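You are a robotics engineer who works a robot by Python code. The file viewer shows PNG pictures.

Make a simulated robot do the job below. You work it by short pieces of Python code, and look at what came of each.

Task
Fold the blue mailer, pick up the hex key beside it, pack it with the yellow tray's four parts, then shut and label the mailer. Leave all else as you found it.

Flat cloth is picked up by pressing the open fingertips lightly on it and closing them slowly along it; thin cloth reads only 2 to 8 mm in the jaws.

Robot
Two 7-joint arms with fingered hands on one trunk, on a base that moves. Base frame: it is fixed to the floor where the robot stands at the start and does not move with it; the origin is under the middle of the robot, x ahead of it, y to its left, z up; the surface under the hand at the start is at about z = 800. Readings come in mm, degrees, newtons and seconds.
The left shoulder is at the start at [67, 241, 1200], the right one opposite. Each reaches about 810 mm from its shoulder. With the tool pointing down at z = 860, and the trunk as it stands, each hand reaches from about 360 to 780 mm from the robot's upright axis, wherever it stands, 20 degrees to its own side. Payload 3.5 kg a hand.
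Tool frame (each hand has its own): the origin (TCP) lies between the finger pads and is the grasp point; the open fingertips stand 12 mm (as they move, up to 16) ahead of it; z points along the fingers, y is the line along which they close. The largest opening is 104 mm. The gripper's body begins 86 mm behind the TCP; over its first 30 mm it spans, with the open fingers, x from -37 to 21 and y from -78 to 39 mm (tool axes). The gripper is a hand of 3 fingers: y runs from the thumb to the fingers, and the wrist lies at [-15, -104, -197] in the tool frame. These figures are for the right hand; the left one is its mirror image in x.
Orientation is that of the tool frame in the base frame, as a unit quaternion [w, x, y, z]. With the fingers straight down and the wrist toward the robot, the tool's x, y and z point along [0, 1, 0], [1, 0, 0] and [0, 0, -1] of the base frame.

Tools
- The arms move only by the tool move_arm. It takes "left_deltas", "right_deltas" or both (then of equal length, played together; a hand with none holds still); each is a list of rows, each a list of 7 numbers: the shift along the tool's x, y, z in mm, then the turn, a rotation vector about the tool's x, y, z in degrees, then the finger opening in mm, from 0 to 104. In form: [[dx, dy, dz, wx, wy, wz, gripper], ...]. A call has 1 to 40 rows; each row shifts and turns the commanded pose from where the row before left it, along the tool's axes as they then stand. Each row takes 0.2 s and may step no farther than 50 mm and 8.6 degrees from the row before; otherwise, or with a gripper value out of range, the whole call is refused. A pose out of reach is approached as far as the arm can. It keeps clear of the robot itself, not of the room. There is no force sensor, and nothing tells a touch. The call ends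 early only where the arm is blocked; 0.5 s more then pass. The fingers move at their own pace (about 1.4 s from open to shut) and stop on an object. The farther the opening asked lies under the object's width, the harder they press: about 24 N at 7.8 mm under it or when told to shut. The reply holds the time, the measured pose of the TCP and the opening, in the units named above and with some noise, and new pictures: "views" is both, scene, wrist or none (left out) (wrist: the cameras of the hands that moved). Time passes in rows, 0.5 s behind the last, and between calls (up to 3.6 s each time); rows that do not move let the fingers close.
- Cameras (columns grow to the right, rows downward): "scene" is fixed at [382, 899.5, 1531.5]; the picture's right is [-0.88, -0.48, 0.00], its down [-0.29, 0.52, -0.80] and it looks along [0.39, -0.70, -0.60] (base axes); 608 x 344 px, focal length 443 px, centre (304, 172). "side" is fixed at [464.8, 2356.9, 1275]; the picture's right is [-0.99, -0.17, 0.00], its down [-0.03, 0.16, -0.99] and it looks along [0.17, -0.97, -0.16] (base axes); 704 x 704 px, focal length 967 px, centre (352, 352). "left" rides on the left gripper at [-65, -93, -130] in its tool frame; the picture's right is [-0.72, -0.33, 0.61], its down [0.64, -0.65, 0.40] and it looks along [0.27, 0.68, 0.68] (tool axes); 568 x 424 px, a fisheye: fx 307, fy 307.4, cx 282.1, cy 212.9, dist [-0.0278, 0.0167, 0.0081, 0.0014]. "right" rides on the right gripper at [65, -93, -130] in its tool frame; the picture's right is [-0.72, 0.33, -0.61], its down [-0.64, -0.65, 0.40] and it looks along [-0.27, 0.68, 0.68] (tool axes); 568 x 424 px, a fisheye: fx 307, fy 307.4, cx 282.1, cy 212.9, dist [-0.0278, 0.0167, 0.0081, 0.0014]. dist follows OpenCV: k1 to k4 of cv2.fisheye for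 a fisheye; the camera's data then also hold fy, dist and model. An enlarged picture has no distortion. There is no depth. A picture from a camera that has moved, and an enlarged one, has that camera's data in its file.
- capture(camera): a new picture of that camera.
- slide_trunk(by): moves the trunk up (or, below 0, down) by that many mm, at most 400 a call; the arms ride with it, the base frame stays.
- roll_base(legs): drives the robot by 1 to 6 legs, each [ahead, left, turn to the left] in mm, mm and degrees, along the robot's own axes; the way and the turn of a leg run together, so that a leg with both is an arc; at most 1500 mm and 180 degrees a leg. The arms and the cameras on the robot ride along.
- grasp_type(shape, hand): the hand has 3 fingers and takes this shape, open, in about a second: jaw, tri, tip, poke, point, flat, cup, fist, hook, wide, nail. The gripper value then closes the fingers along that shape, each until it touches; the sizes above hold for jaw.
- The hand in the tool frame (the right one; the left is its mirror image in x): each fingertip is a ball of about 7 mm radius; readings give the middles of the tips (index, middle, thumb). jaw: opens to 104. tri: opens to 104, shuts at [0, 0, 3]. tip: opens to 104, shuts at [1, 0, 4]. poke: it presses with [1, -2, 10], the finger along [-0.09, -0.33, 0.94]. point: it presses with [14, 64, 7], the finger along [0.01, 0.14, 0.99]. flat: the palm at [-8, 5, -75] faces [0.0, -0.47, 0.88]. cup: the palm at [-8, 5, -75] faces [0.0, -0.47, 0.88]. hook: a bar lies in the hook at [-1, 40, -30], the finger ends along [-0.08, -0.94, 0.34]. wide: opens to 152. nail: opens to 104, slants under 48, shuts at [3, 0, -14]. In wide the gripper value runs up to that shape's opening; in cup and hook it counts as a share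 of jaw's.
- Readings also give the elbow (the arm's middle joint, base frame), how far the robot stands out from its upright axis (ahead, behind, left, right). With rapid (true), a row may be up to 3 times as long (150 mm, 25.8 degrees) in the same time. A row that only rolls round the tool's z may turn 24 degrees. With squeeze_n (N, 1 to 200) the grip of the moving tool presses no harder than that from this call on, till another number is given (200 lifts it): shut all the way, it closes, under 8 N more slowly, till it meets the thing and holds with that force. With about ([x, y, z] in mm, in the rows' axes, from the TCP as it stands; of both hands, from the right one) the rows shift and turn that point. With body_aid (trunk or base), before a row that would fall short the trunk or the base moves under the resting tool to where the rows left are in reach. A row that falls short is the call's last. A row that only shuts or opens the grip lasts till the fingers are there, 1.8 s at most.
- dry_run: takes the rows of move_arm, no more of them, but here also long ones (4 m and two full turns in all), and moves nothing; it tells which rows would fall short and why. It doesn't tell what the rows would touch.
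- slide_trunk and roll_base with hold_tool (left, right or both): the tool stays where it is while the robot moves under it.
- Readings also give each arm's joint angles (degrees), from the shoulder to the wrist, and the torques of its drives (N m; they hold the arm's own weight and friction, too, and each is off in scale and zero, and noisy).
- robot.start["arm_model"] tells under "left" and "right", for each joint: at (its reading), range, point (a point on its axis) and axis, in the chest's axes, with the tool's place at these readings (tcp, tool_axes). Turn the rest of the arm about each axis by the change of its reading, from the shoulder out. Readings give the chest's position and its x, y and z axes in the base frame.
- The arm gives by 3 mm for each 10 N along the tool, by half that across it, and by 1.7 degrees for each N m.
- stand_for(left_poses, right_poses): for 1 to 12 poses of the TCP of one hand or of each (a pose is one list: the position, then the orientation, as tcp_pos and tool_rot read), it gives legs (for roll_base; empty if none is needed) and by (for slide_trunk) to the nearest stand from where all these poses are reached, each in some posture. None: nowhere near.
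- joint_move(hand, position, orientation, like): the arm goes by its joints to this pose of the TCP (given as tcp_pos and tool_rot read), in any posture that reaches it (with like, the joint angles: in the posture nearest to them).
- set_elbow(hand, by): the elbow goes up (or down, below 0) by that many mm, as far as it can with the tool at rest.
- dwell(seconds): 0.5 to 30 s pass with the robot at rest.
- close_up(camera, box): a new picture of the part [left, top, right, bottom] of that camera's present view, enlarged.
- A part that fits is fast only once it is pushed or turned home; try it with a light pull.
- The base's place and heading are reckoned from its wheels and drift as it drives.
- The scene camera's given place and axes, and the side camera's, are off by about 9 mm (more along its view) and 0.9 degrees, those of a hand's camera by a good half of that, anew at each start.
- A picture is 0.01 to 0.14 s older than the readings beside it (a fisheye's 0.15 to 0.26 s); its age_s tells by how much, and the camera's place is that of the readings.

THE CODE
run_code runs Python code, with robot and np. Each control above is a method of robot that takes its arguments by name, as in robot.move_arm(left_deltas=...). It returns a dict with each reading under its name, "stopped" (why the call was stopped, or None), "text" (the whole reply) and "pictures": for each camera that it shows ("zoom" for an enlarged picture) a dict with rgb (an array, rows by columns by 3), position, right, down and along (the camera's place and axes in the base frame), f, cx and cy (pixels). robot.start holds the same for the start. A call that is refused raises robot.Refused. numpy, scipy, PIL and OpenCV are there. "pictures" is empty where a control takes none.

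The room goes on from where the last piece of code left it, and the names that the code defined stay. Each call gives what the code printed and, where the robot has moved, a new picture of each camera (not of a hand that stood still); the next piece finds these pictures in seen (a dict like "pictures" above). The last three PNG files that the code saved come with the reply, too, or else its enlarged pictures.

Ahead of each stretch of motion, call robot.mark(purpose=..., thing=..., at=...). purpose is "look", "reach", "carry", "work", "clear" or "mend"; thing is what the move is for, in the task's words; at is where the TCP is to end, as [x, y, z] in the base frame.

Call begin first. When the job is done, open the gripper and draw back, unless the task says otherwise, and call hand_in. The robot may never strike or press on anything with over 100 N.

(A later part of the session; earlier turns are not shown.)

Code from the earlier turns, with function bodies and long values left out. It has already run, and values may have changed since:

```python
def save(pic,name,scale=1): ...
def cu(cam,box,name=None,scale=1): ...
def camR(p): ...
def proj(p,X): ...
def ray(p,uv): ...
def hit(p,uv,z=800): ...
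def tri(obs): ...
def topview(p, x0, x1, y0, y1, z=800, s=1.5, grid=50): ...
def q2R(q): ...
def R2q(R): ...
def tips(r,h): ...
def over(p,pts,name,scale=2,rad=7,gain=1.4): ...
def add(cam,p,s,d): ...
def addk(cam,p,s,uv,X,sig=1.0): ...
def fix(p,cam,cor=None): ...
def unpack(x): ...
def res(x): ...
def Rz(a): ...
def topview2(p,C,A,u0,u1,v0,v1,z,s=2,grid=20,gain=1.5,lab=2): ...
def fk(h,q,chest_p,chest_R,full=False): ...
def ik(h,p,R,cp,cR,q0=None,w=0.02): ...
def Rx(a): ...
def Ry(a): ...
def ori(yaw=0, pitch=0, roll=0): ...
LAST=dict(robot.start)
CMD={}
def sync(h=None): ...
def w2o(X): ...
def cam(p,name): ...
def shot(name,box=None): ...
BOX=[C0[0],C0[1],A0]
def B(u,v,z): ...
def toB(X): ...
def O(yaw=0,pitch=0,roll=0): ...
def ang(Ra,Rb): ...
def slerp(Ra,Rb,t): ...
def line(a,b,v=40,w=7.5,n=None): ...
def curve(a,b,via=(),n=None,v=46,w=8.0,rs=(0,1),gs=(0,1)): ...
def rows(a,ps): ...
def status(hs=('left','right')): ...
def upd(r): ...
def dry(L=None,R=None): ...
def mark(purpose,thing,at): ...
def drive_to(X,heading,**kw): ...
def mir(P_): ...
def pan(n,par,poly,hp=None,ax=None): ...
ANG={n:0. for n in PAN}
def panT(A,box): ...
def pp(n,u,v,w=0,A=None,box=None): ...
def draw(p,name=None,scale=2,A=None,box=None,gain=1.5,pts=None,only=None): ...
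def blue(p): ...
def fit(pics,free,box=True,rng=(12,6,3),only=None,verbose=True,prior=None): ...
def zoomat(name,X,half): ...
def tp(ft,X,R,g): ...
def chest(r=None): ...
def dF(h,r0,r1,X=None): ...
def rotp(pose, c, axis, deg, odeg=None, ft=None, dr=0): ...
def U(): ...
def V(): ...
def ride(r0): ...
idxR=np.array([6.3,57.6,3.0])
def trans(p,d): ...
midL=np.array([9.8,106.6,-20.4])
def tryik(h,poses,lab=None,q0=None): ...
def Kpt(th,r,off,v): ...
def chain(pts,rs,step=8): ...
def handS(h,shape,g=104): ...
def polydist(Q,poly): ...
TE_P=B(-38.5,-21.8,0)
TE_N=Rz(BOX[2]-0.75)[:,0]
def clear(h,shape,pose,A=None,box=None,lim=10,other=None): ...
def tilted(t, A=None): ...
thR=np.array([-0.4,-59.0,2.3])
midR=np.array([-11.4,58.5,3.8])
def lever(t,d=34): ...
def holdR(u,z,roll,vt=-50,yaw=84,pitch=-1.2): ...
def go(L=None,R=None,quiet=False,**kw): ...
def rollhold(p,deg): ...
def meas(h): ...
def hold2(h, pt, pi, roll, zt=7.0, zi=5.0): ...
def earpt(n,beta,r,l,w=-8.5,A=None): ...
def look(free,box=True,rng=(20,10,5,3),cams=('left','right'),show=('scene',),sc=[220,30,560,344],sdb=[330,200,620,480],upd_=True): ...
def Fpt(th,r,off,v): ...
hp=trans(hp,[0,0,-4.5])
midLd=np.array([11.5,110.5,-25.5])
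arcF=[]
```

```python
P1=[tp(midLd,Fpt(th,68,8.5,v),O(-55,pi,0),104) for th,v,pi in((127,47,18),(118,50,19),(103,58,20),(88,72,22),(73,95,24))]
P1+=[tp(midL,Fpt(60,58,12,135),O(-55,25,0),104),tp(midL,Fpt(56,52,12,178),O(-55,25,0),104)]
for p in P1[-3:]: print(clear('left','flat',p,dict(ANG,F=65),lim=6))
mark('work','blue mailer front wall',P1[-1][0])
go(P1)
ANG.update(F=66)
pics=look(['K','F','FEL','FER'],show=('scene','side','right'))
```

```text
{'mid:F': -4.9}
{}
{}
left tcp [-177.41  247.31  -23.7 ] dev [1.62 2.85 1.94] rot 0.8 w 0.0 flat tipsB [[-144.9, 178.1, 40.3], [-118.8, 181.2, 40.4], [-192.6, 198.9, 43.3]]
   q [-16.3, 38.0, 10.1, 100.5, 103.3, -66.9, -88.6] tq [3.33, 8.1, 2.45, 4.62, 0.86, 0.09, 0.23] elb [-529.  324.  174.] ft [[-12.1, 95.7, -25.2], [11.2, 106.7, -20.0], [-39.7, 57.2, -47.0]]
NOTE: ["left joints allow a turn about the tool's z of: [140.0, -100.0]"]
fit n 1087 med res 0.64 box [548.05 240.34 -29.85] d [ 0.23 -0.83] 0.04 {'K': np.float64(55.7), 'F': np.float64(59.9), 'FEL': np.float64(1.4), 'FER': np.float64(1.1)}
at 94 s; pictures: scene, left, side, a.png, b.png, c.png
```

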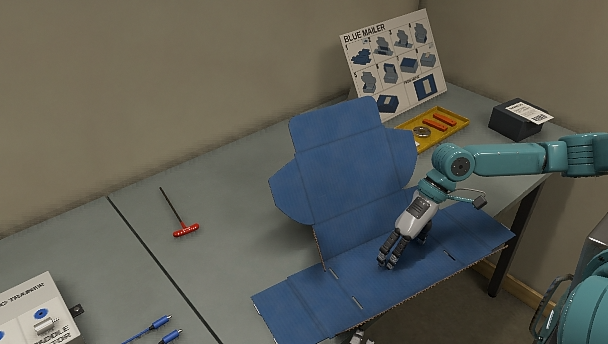

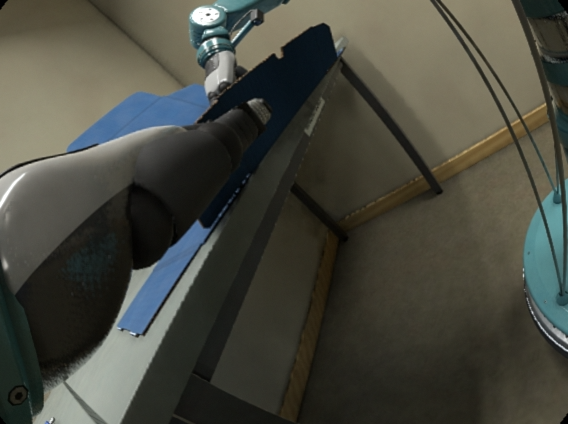

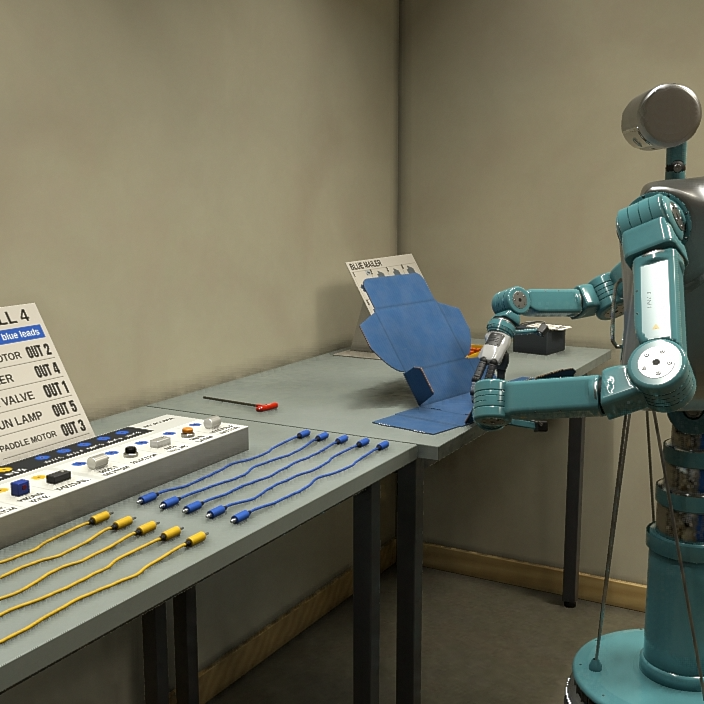

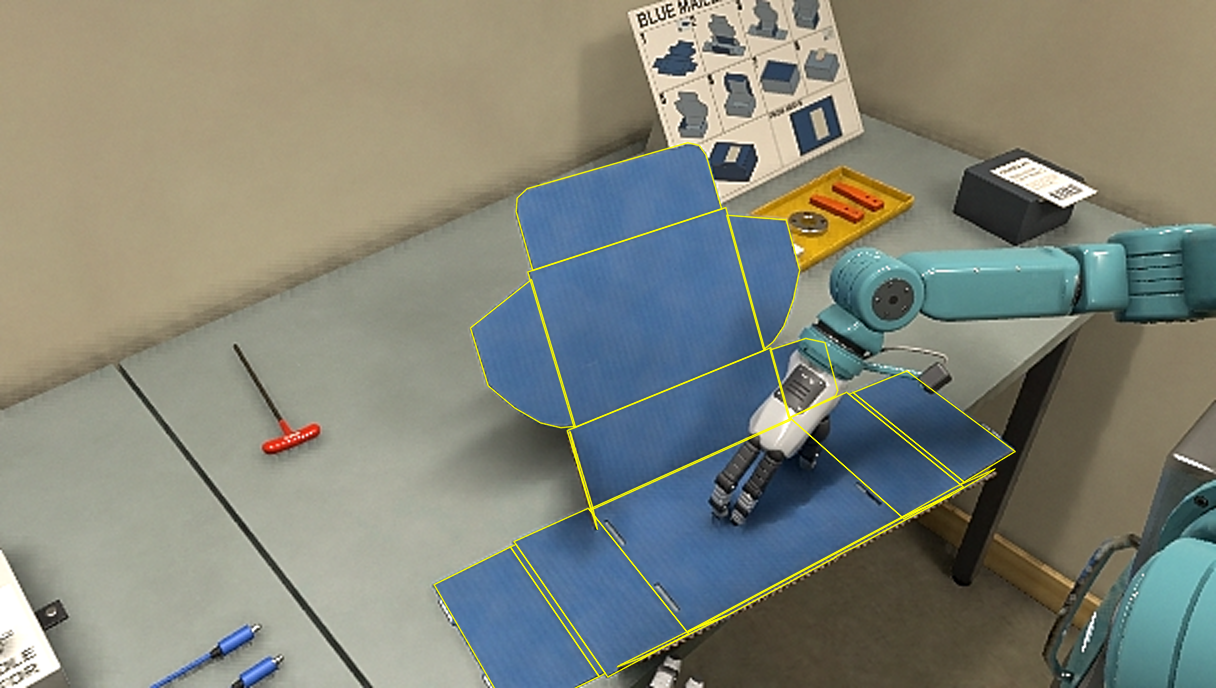

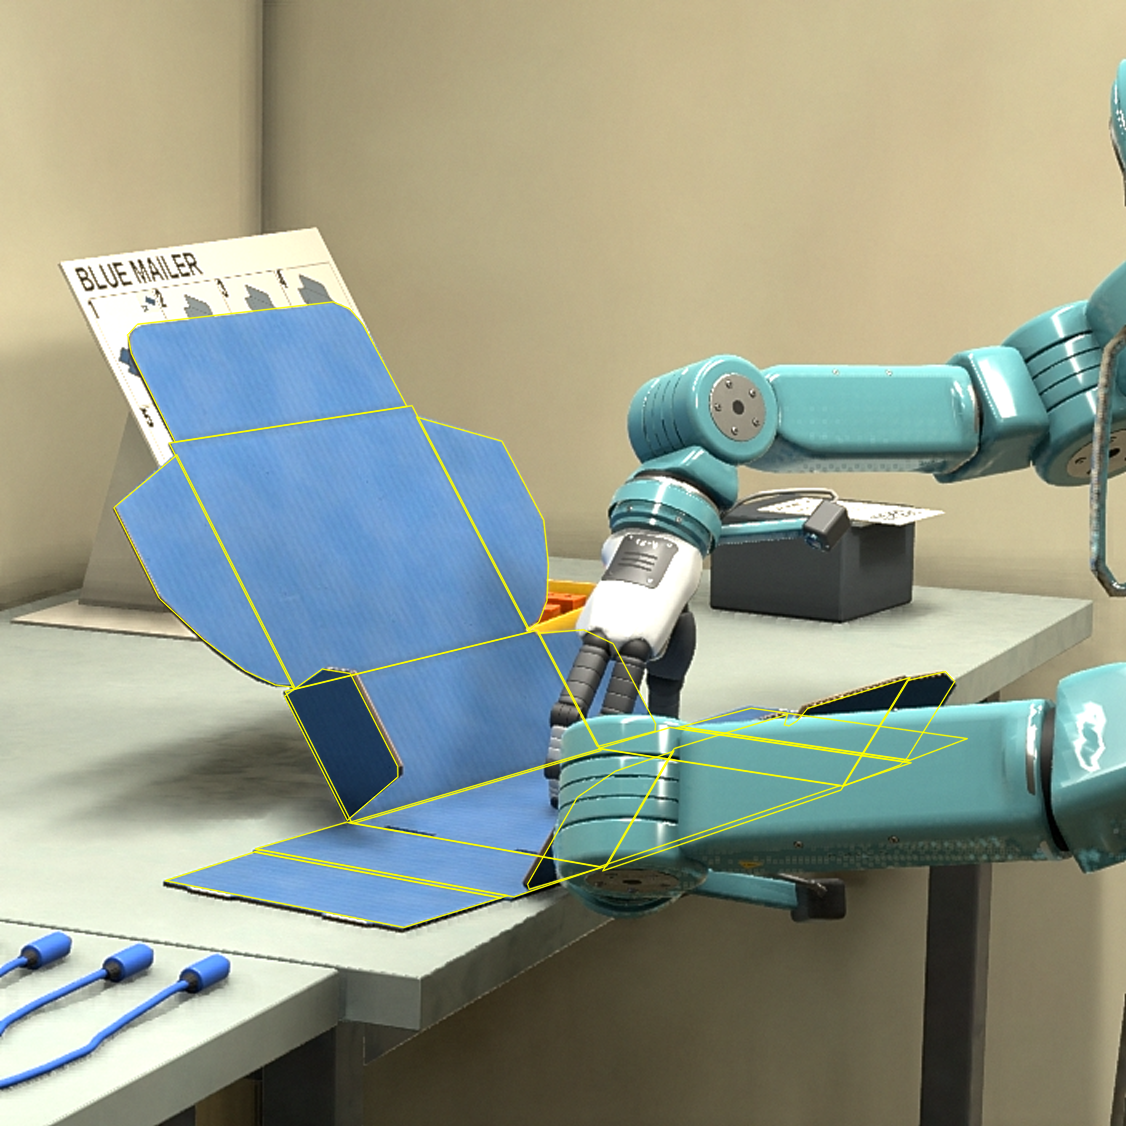

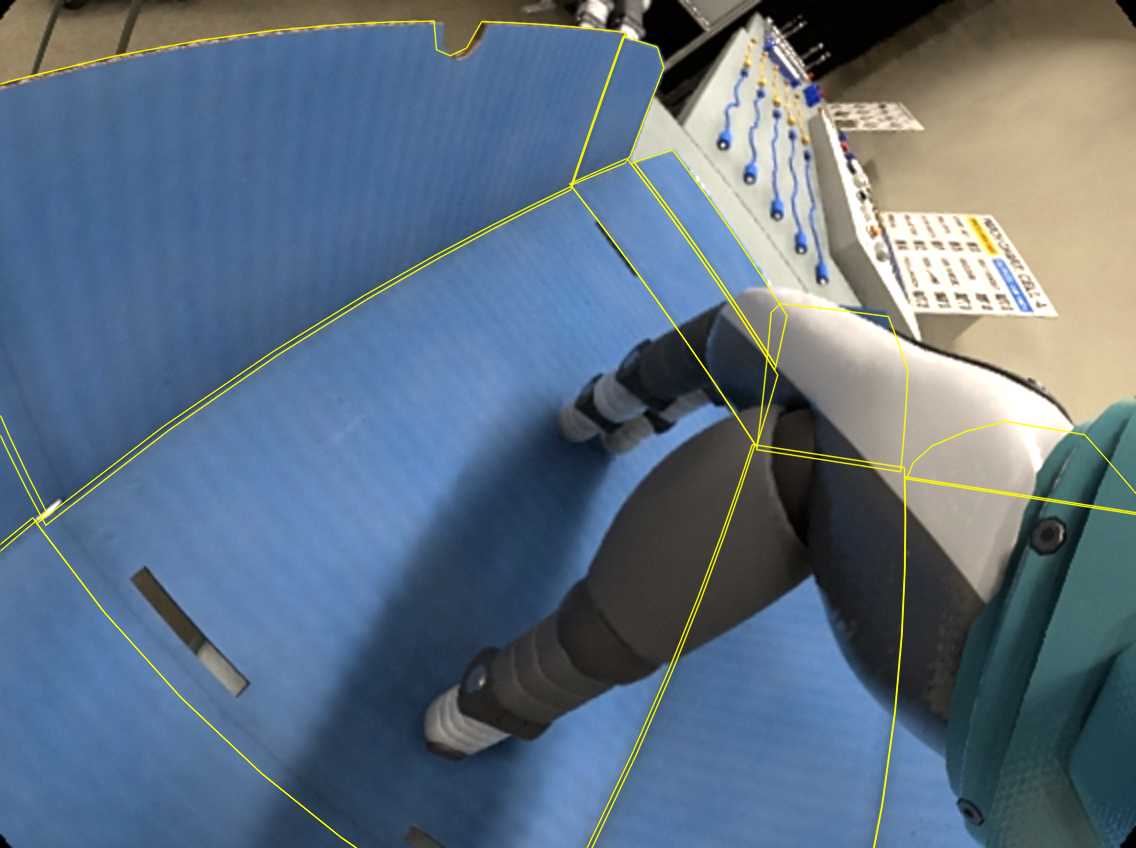

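```python
ANG.update(FEL=0,FER=0)
sw=[]
for be,Fw,l,yw,pi in ((6,66,54,-57,24),(22,70,54,-61,22),(40,69,54,-66,20),(58,67,55,-72,18),(76,64,55,-78,16),(94,61,55,-84,14),(110,58,55,-90,13),(122,57,55,-94,12)):
    A_=dict(ANG,F=Fw); p=tp(midL,earpt('FEL',be,46,l,A=A_),O(yw,pi,0),104); sw.append(p); print(be,toB(p[0]+p[1]@midL).round(),clear('left','flat',p,dict(A_,FEL=be),lim=6,other=('right','jaw',meas('right'))))
d=dry(sw)
if 'every row' in d['text']:
    mark('work','blue mailer front left ear',sw[-1][0]); go(sw)
    ANG.update(FEL=120); pics=look(['K','F'],show=('scene','right'))
```

```text
6 [-103.  182.   42.] {'mid:FEL': -0.0}
22 [-86. 180.  49.] {'mid:FEL': -0.0}
40 [-72. 174.  55.] {'mid:FEL': 0.0}
58 [-61. 163.  60.] {'mid:FEL': 0.0}
76 [-56. 149.  65.] {'mid:FEL': 0.0}
94 [-55. 132.  69.] {'mid:FEL': -0.0}
110 [-60. 116.  69.] {'mid:FEL': 0.0, 'idx:FEL': 5.3}
122 [-64. 105.  68.] {'mid:FEL': -0.0, 'idx:FEL': 2.4}
dry 8 rows: every row is in reach
left fingertips at the last pose, as now bent (base frame): [[534.0, 385.0, 871.0], [547.0, 363.0, 868.0], [535.0, 437.0, 884.0]]
left tcp [-65.49 206.67  27.  ] dev [0.96 1.14 1.18] rot 0.6 w 0.0 flat tipsB [[-84.7, 119.7, 70.7], [-61.9, 106.1, 69.2], [-108.9, 163.7, 84.7]]
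   q [34.5, 35.7, -24.2, 82.2, 91.0, -94.7, -86.6] tq [12.02, 5.19, 2.61, 3.87, 0.88, 0.06, 0.14] elb [-317.  344.  189.] ft [[-12.5, 95.4, -24.2], [11.2, 106.7, -20.0], [-39.7, 57.2, -47.0]]
NOTE: ["left joints allow a turn about the tool's z of: [110.0, -170.0]"]
fit n 962 med res 0.70 box [547.75 240.81 -29.7 ] d [-0.49  0.26] 0.14 {'K': np.float64(55.8), 'F': np.float64(57.1)}
at 97 s; pictures: scene, right, left, side, a.png, b.png
```

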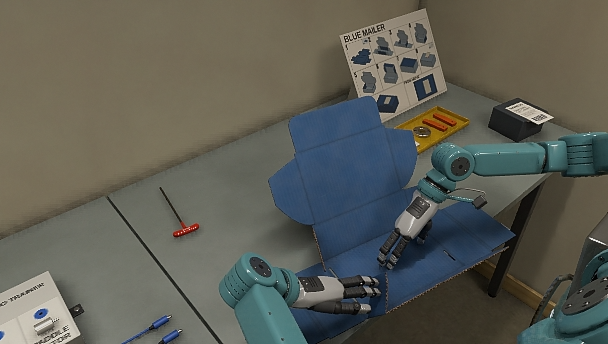

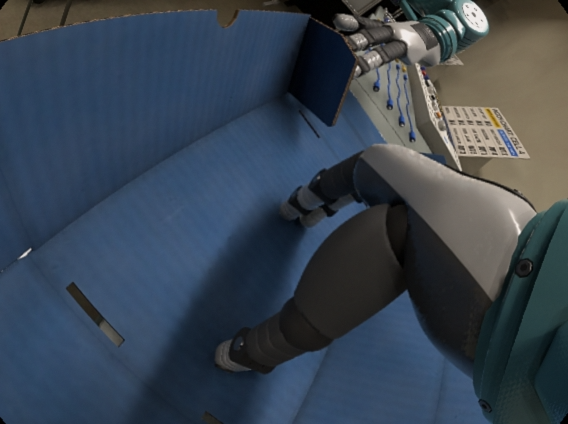

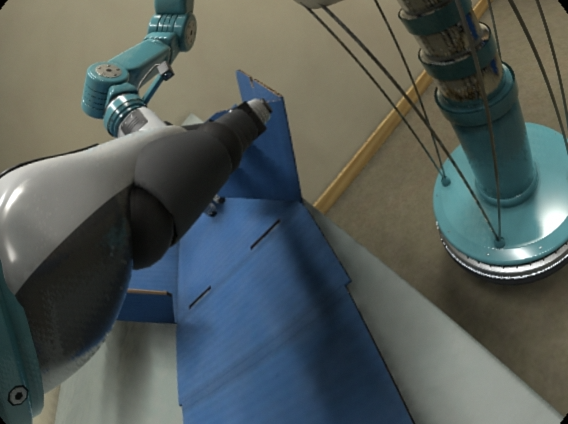

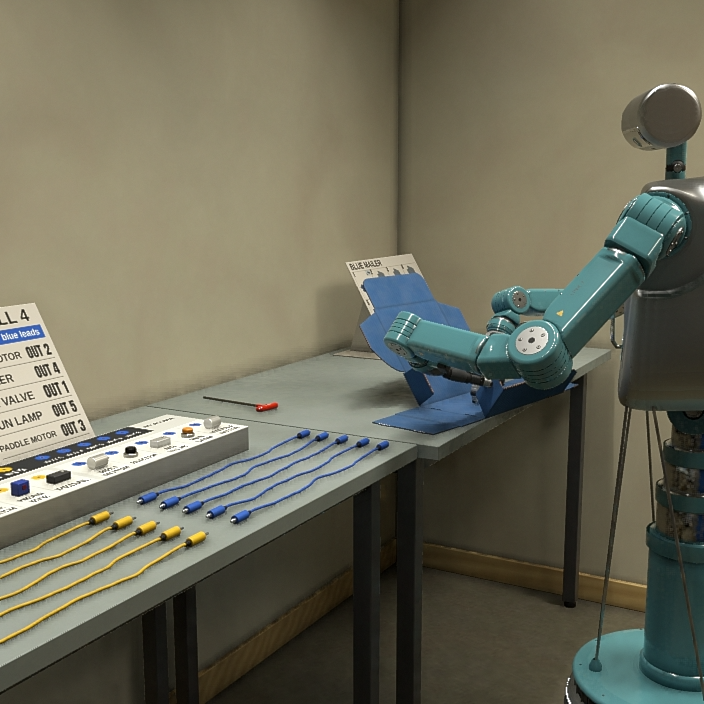

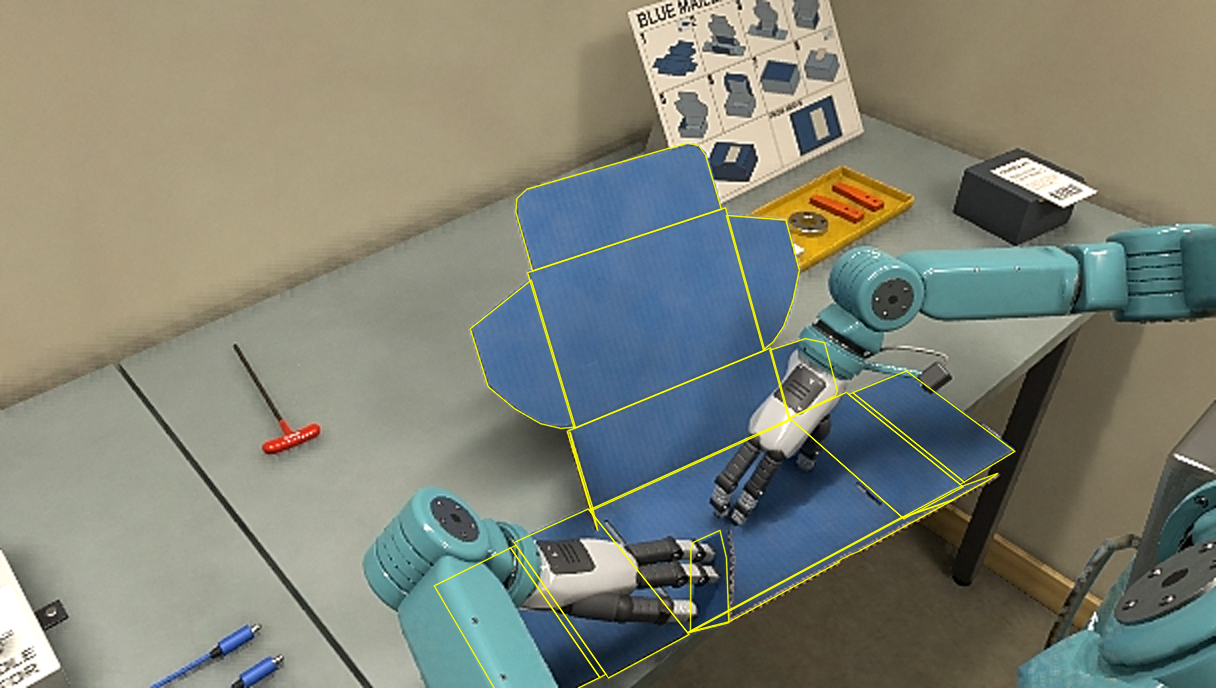

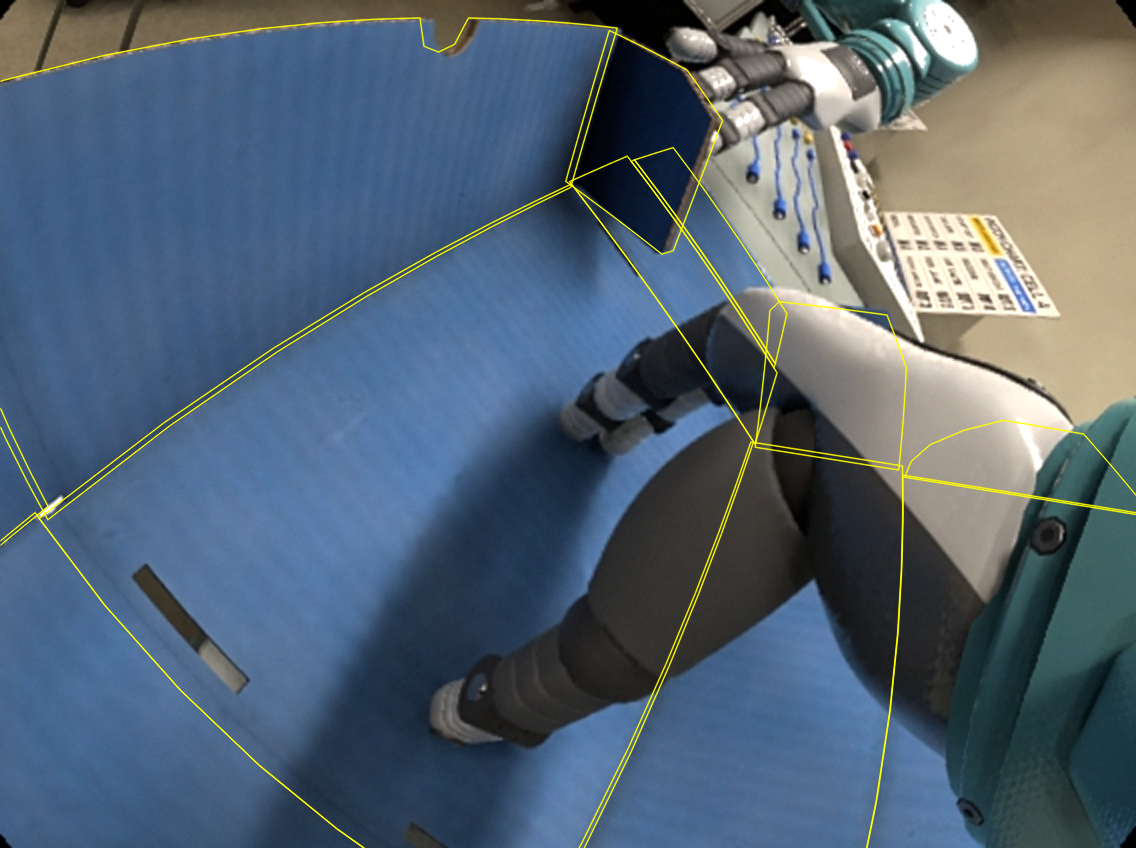

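```python
ANG.update(FEL=64)
a=tp(midL,B(-50,140,67),O(-88,13,0),104); b=tp(midL,B(-40,178,68),O(-82,10,0),104)
c=tp(midL,B(96,262,22),O(-25,-18,0),104); c2=tp(midL,B(92,262,11),O(-24,-19,0),104); c3=tp(midL,B(88,262,6.0),O(-24,-20,0),104)
Lp=[a,b]+curve(b,c,[tp(midL,B(20,265,75),O(-60,0),104)[0],trans(c,[0,0,35])[0]])+[c2,c3]
for i,p in enumerate(Lp): print(i,toB(p[0]+p[1]@midL).round(),clear('left','flat',p,lim=6))
piv=tips(LAST,'right')[2].copy(); print(toB(piv))
hR=CMD['right']; thc=hR[0]+hR[1]@thR
ax=np.cross(hR[1]@(idxR-thR),[0,0,1]); ax/=np.linalg.norm(ax)
up=trans(rotp(hR,thc,ax,8.5),[0,0,4.5]); print(toB(up[0]+up[1]@idxR),toB(up[0]+up[1]@midR),toB(up[0]+up[1]@thR))
Rp=[hR]*(len(Lp)-3)+line(hR,up,n=3)
Z=np.array([0,0,1.])
pull=[rotp(trans(c3,[-4,0,0]),piv,Z,t,t*0.5,midL) for t in (0.5,2.5,6,10,13,15)]
d=dry(Lp+pull,Rp)
```

```text
0 [-50. 140.  67.] {'mid:FEL': -5.9, 'idx:FEL': -4.8}
1 [-40. 178.  68.] {}
2 [-21. 197.  68.] {}
3 [  1. 216.  69.] {}
4 [ 24. 229.  70.] {}
5 [ 46. 236.  67.] {}
6 [ 65. 239.  61.] {}
7 [ 80. 243.  50.] {}
8 [ 90. 250.  36.] {}
9 [ 96. 262.  22.] {}
10 [ 92. 262.  11.] {'mid:table': 4.0, 'idx:IL': 5.9}
11 [ 88. 262.   6.] {'mid:IL': 4.2, 'mid:table': -1.0, 'idx:IL': 1.1, 'idx:table': 4.1}
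[ 16.21 -87.02  11.46]
[-10.99  18.3   21.59] [ 6.34 22.05 22.32] [ 14.82 -94.64   6.8 ]
dry 18 rows: every row is in reach
left fingertips at the last pose, as now bent (base frame): [[652.0, 468.0, 813.0], [675.0, 477.0, 805.0], [612.0, 470.0, 848.0]]
right fingertips at the last pose, as now bent (base frame): [[546.0, 256.0, 817.0], [565.0, 258.0, 821.0], [516.0, 155.0, 806.0]]
at 99 s; pictures: scene, side
```

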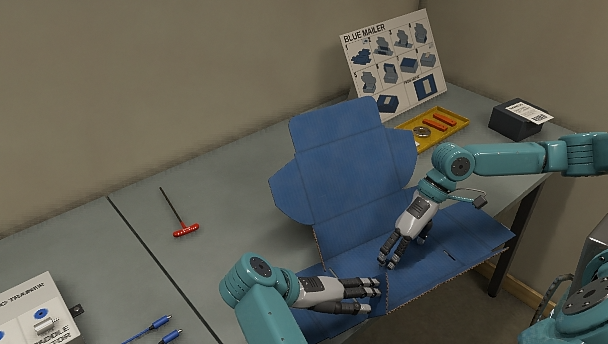

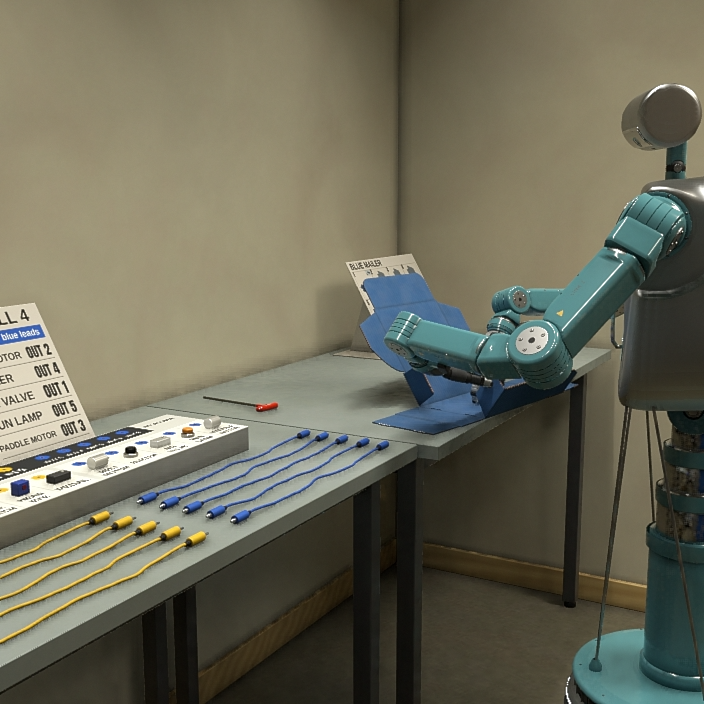

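```python
c=tp(midL,B(96,262,22),O(-25,-22,0),104); c2=tp(midL,B(92,262,11),O(-24,-24,0),104); c3=tp(midL,B(88,262,5.6),O(-24,-25,0),104)
Lp=[a,b]+curve(b,c,[tp(midL,B(20,265,75),O(-60,0),104)[0],trans(c,[0,0,35])[0]])+[c2,c3]
Rp=[hR]*(len(Lp)-3)+line(hR,up,n=3)
pull=[rotp(trans(c3,[-4,0,0]),piv,Z,t,t*0.5,midL) for t in (0.5,2.5,6,10,13,15)]
mark('mend','blue mailer',pull[-1][0]); go(Lp+pull,Rp)
c_=piv+Rz(15)@(B(0,0,0)-piv); BOX[:]=[c_[0],c_[1],BOX[2]+15]
pics=look(['K','F'],show=('scene','right','left'),rng=(30,15,8,4,3))
def tedge(): print('table edge u at v=',[(v,round(float(-((B(0,v,0)-TE_P)@TE_N)/(U()@TE_N)),1)) for v in(-300,-130,0,130,300)])
tedge(); status()
```

```text
left tcp [-109.79  290.45   31.7 ] dev [ 2.54  2.31 -0.46] rot 0.8 w 0.0 flat tipsB [[-20.0, 250.2, 14.9], [-2.5, 268.6, 8.3], [-53.1, 231.6, 51.0]]
   q [24.2, 49.5, -23.8, 112.4, 52.3, -89.5, 4.3] tq [7.9, 7.18, 2.72, 2.74, 0.3, -0.16, 0.04] elb [-386.  389.  214.] ft [[-12.1, 95.9, -25.0], [10.6, 108.9, -23.7], [-39.7, 57.2, -47.0]]
right tcp [  5.87 -37.65  20.  ] dev [ 1.31 -0.22  2.86] rot 1.0 w 93.0 jaw tipsB [[-10.3, 19.4, 23.3], [7.4, 22.1, 24.1], [12.4, -92.6, 12.0]]
   q [49.3, 30.4, -61.4, 95.4, 75.3, -55.3, -43.2] tq [7.82, 2.56, 3.37, 1.23, -0.02, 0.66, 0.07] elb [-108. -407.  208.] ft [[6.7, 58.9, 3.6], [-11.2, 58.7, 4.0], [2.8, -55.8, 0.9]]
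NOTE: ["left joints allow a turn about the tool's z of: [180.0, -60.0]", "right joints allow a turn about the tool's z of: [130.0, -150.0]"]
fit n 793 med res 0.58 box [528.84 242.51 -21.82] d [ 4.35 -1.92] -7.12 {'K': np.float64(54.8), 'F': np.float64(55.7)}
table edge u at v= [(-300, -26.5), (-130, -34.0), (0, -39.7), (130, -45.5), (300, -52.9)]
left tcp [-50.75 308.21  31.7 ] dev [ 2.83  1.94 -0.46] rot 0.8 w 0.0 flat tipsB [[32.7, 256.0, 14.9], [52.5, 271.8, 8.3], [-2.6, 242.1, 51.0]]
   q [24.2, 49.5, -23.8, 112.4, 52.3, -89.5, 4.3] tq [7.9, 7.18, 2.72, 2.74, 0.3, -0.16, 0.04] elb [-310.  444.  214.] ft [[-12.1, 95.9, -25.0], [10.6, 108.9, -23.7], [-39.7, 57.2, -47.0]]
right tcp [ 18.85 -32.65  20.  ] dev [ 1.27 -0.4   2.86] rot 1.0 w 93.0 jaw tipsB [[10.6, 26.1, 23.3], [28.5, 26.3, 24.1], [17.8, -87.9, 12.0]]
   q [49.3, 30.4, -61.4, 95.4, 75.3, -55.3, -43.2] tq [7.82, 2.56, 3.37, 1.23, -0.02, 0.66, 0.07] elb [-145. -383.  208.] ft [[6.7, 58.9, 3.6], [-11.2, 58.7, 4.0], [2.8, -55.8, 0.9]]
at 104 s; pictures: scene, right, left, side, a.png, b.png, c.png
```

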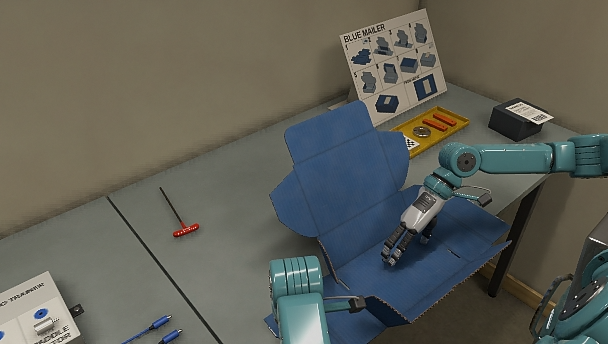

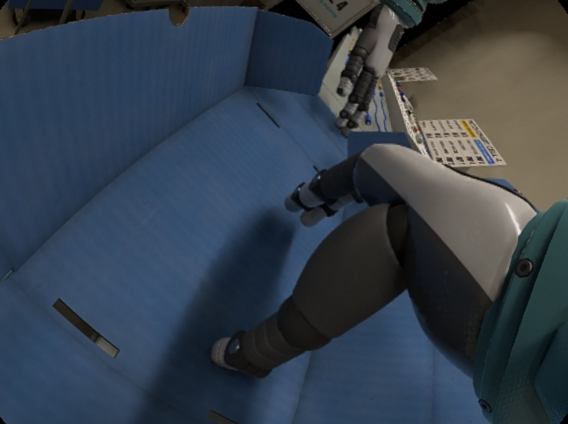

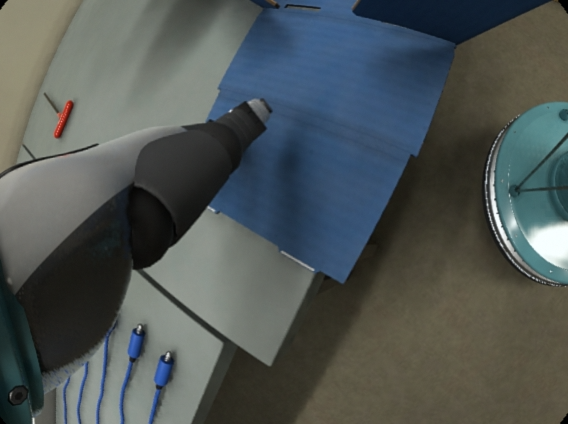

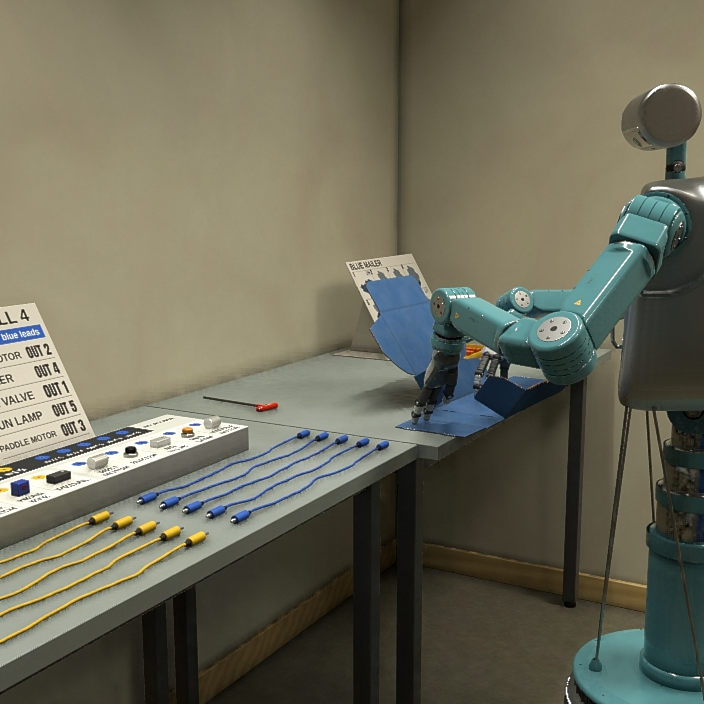

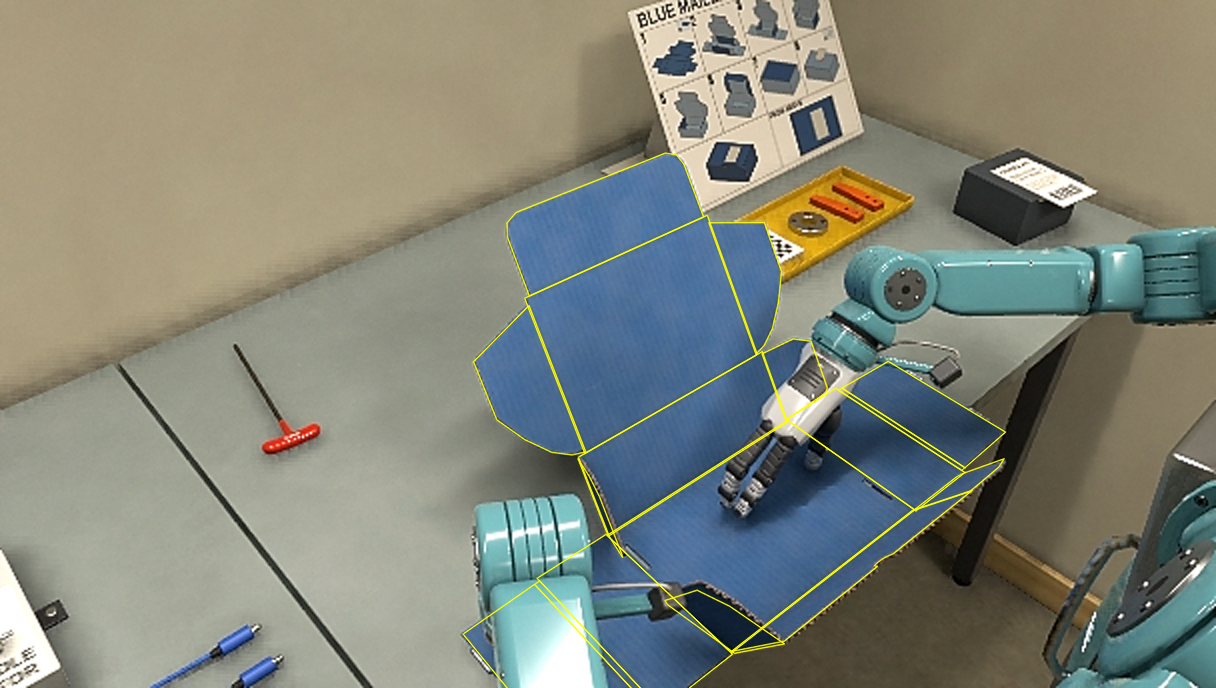

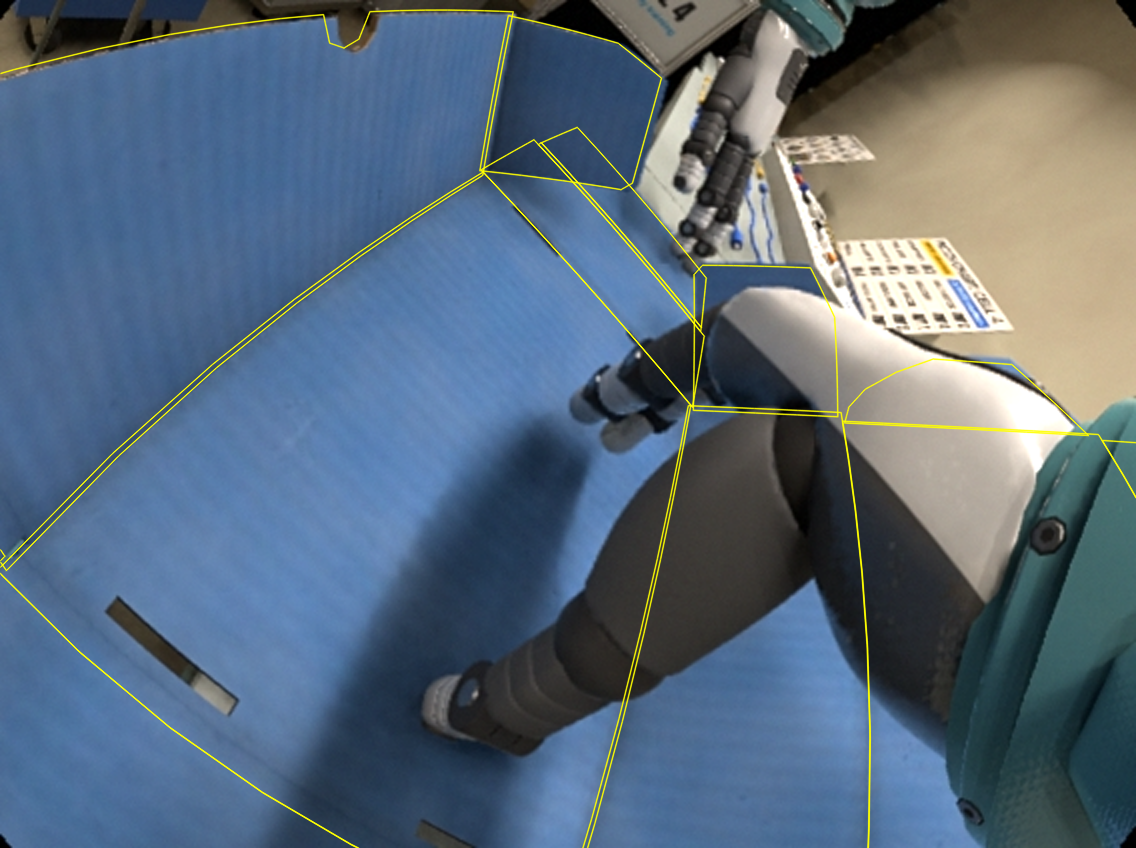

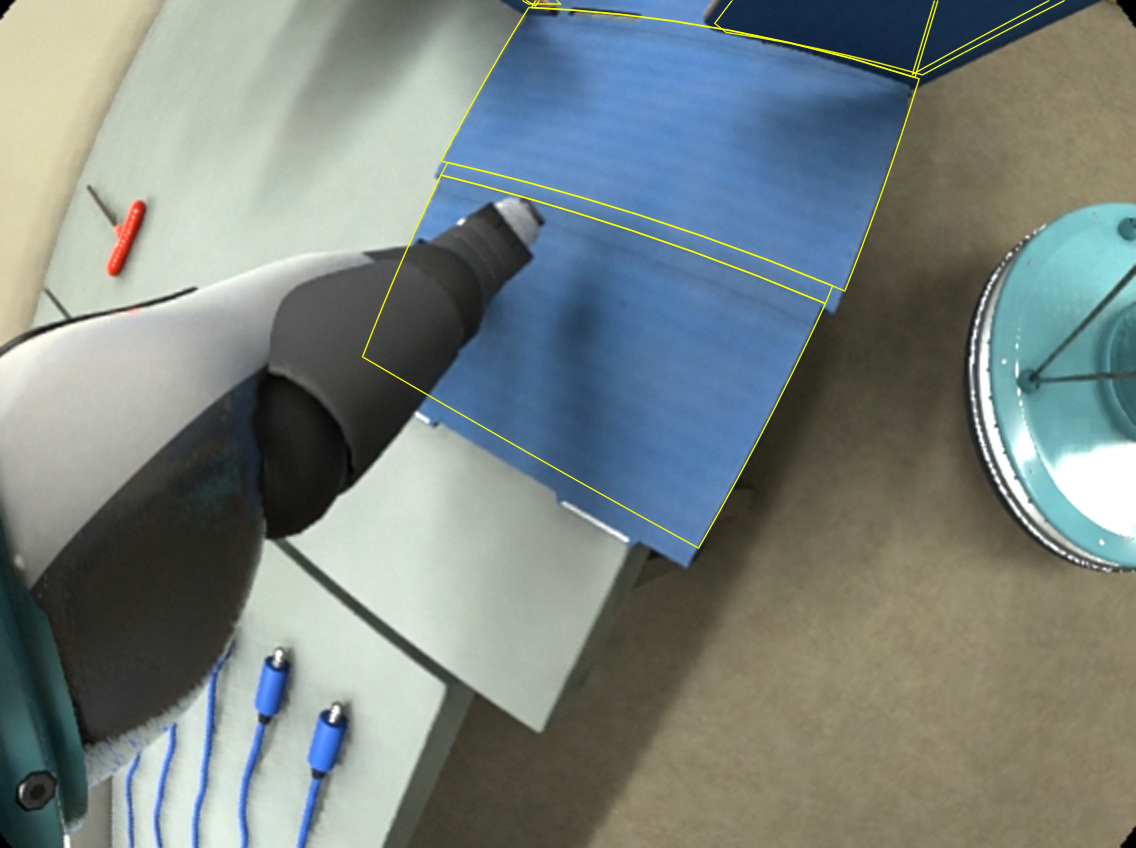

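```python
ANG.update(FEL=66,KEL=68)
def Spt(s,psi,r,off,u):
    t=np.radians(psi); return B(u,s*(130+r*np.cos(t)+off*np.sin(t)),1.5+r*np.sin(t)-off*np.cos(t))
sync('left')
c=tp(midL,B(-112,228,0),O(-45,40,0),104); c2=tp(midL,B(-95,215,-14),O(-45,42,0),104); c3=tp(midL,B(-70,195,-13),O(-45,42,0),104)
Lp=curve(CMD['left'],c,[trans(CMD['left'],[-10,0,50])[0],trans(c,[-5,5,70])[0]],rs=(0.05,0.95))+[c2,c3]
for i,p in enumerate(Lp): print(i,toB(p[0]+p[1]@midL).round(),clear('left','flat',p,lim=6))
hp=hold2('right',(18,-106),(20,11),-8,3.0,1.0)
Rp=curve(CMD['right'],trans(hp,[0,0,13]),[CMD['right'][0]+[0,0,22],hp[0]+[0,0,28]],v=20)+[trans(hp,[0,0,6]),hp]
print(len(Lp),len(Rp),clear('right','jaw',trans(hp,[0,0,9]),dict(ANG,K=90,F=90,SL=90,TL=55,IL=55),lim=25))
arcS=[]
for psi,u,yw,pi in ((7,-70,-45,42),(20,-68,-48,40),(35,-58,-54,37),(51,-44,-61,32),(67,-32,-68,27),(82,-24,-74,22),(95,-20,-78,18),(104,-20,-80,16)):
    p=tp(midL,Spt(1,psi,64,8.5,u),O(yw,pi,0),104); arcS.append(p); print(psi,clear('left','flat',p,dict(ANG,SL=psi,FEL=max(66,psi),KEL=max(68,psi)),lim=6,other=('right','jaw',hp)))
d=dry(Lp+arcS,Rp)
```

```text
0 [ 46. 270.  21.] {}
1 [ 38. 263.  39.] {}
2 [ 23. 256.  52.] {}
3 [  1. 249.  56.] {}
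4 [-24. 241.  53.] {}
5 [-50. 235.  44.] {}
6 [-73. 230.  32.] {}
7 [-92. 227.  20.] {}
8 [-107.  227.   10.] {}
9 [-112.  228.    0.] {}
10 [-95. 215. -14.] {}
11 [-70. 195. -13.] {}
12 4 {'mid:base': 1.4, 'mid:table': 4.4, 'idx:base': 0.0, 'idx:table': 3.0, 'thb:base': 1.2, 'thb:SR': 17.7, 'thb:table': 4.2}
7 {'mid:SL': 0.0, 'mid:TL': 5.5}
20 {'mid:SL': -0.0}
35 {'mid:SL': -0.0, 'idx:SL': 3.5}
51 {'mid:SL': -0.0, 'idx:SL': 3.4}
67 {'mid:FEL': -2.2, 'mid:SL': 0.0, 'idx:SL': 4.7}
82 {'mid:FEL': 3.4, 'mid:SL': -0.0}
95 {'mid:SL': 0.0}
104 {'mid:SL': 0.0}
dry 20 rows: every row is in reach
left fingertips at the last pose, as now bent (base frame): [[537.0, 378.0, 867.0], [557.0, 363.0, 865.0], [518.0, 427.0, 878.0]]
right fingertips at the last pose, as now bent (base frame): [[553.0, 246.0, 799.0], [568.0, 239.0, 800.0], [508.0, 141.0, 802.0]]
at 106 s; pictures: scene, side
```

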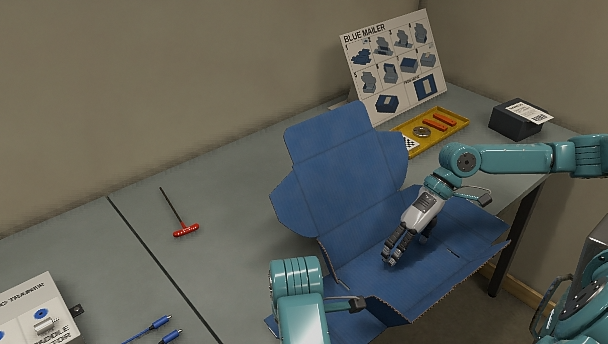

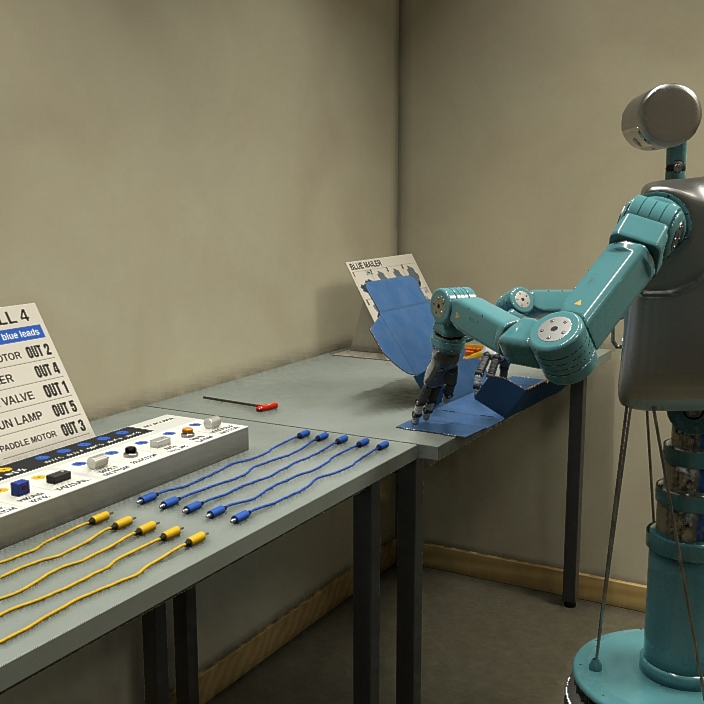

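```python
mark('reach','blue mailer left side wall',Lp[-1][0]); go(Lp,Rp)
mark('work','blue mailer left side wall',arcS[-1][0]); go(arcS)
ANG.update(SL=100,FEL=98,KEL=98)
pics=look(['K','F','SL','TL'],show=('scene','right','side'))
```

```text
left tcp [-125.72  232.08  -98.3 ] dev [-2.43 -2.35  1.19] rot 0.2 w 0.0 flat tipsB [[-95.6, 185.1, -15.5], [-71.9, 194.5, -12.2], [-145.9, 196.1, -25.1]]
   q [-18.6, 20.8, 7.6, 82.9, 120.7, -58.1, -118.0] tq [1.13, 4.43, 1.45, 4.52, 0.85, -0.77, 0.18] elb [-482.  320.  135.] ft [[-12.1, 95.9, -25.0], [11.3, 105.7, -20.7], [-39.7, 57.2, -47.0]]
right tcp [ 22.9  -45.46  12.9 ] dev [1.31 1.64 7.86] rot 1.2 w 97.4 jaw tipsB [[21.0, 12.6, 9.9], [38.5, 12.4, 11.5], [19.3, -105.0, 11.2]]
   q [49.8, 31.7, -64.9, 100.2, 61.4, -55.1, -29.8] tq [4.61, 2.81, -0.22, -1.69, -0.58, -1.03, 0.22] elb [-150. -388.  211.] ft [[6.3, 57.7, 3.1], [-11.2, 58.7, 4.0], [-0.3, -59.7, 0.8]]
NOTE: ["left joints allow a turn about the tool's z of: [290.0, -120.0]", "right joints allow a turn about the tool's z of: [120.0, -160.0]"]
left tcp [-46.85 219.93  16.2 ] dev [-0.38  3.49 -0.46] rot 0.4 w 0.0 flat tipsB [[-42.9, 133.9, 67.9], [-19.0, 128.9, 60.9], [-78.2, 171.7, 77.4]]
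   q [16.6, 47.2, -20.1, 99.1, 97.1, -69.3, -72.6] tq [9.26, 4.06, 2.43, 5.77, 1.74, 0.69, 0.14] elb [-331.  435.  195.] ft [[-11.7, 96.4, -25.8], [10.9, 103.3, -16.6], [-39.7, 57.2, -47.0]]
NOTE: ["left joints allow a turn about the tool's z of: [140.0, -160.0]"]
fit n 881 med res 0.73 box [533.65 245.86 -22.61] d [3.23 4.9 ] -0.78 {'K': np.float64(48.8), 'F': np.float64(49.9), 'SL': np.float64(106.0), 'TL': np.float64(5.0)}
at 112 s; pictures: scene, right, left, side, a.png, b.png, c.png
```

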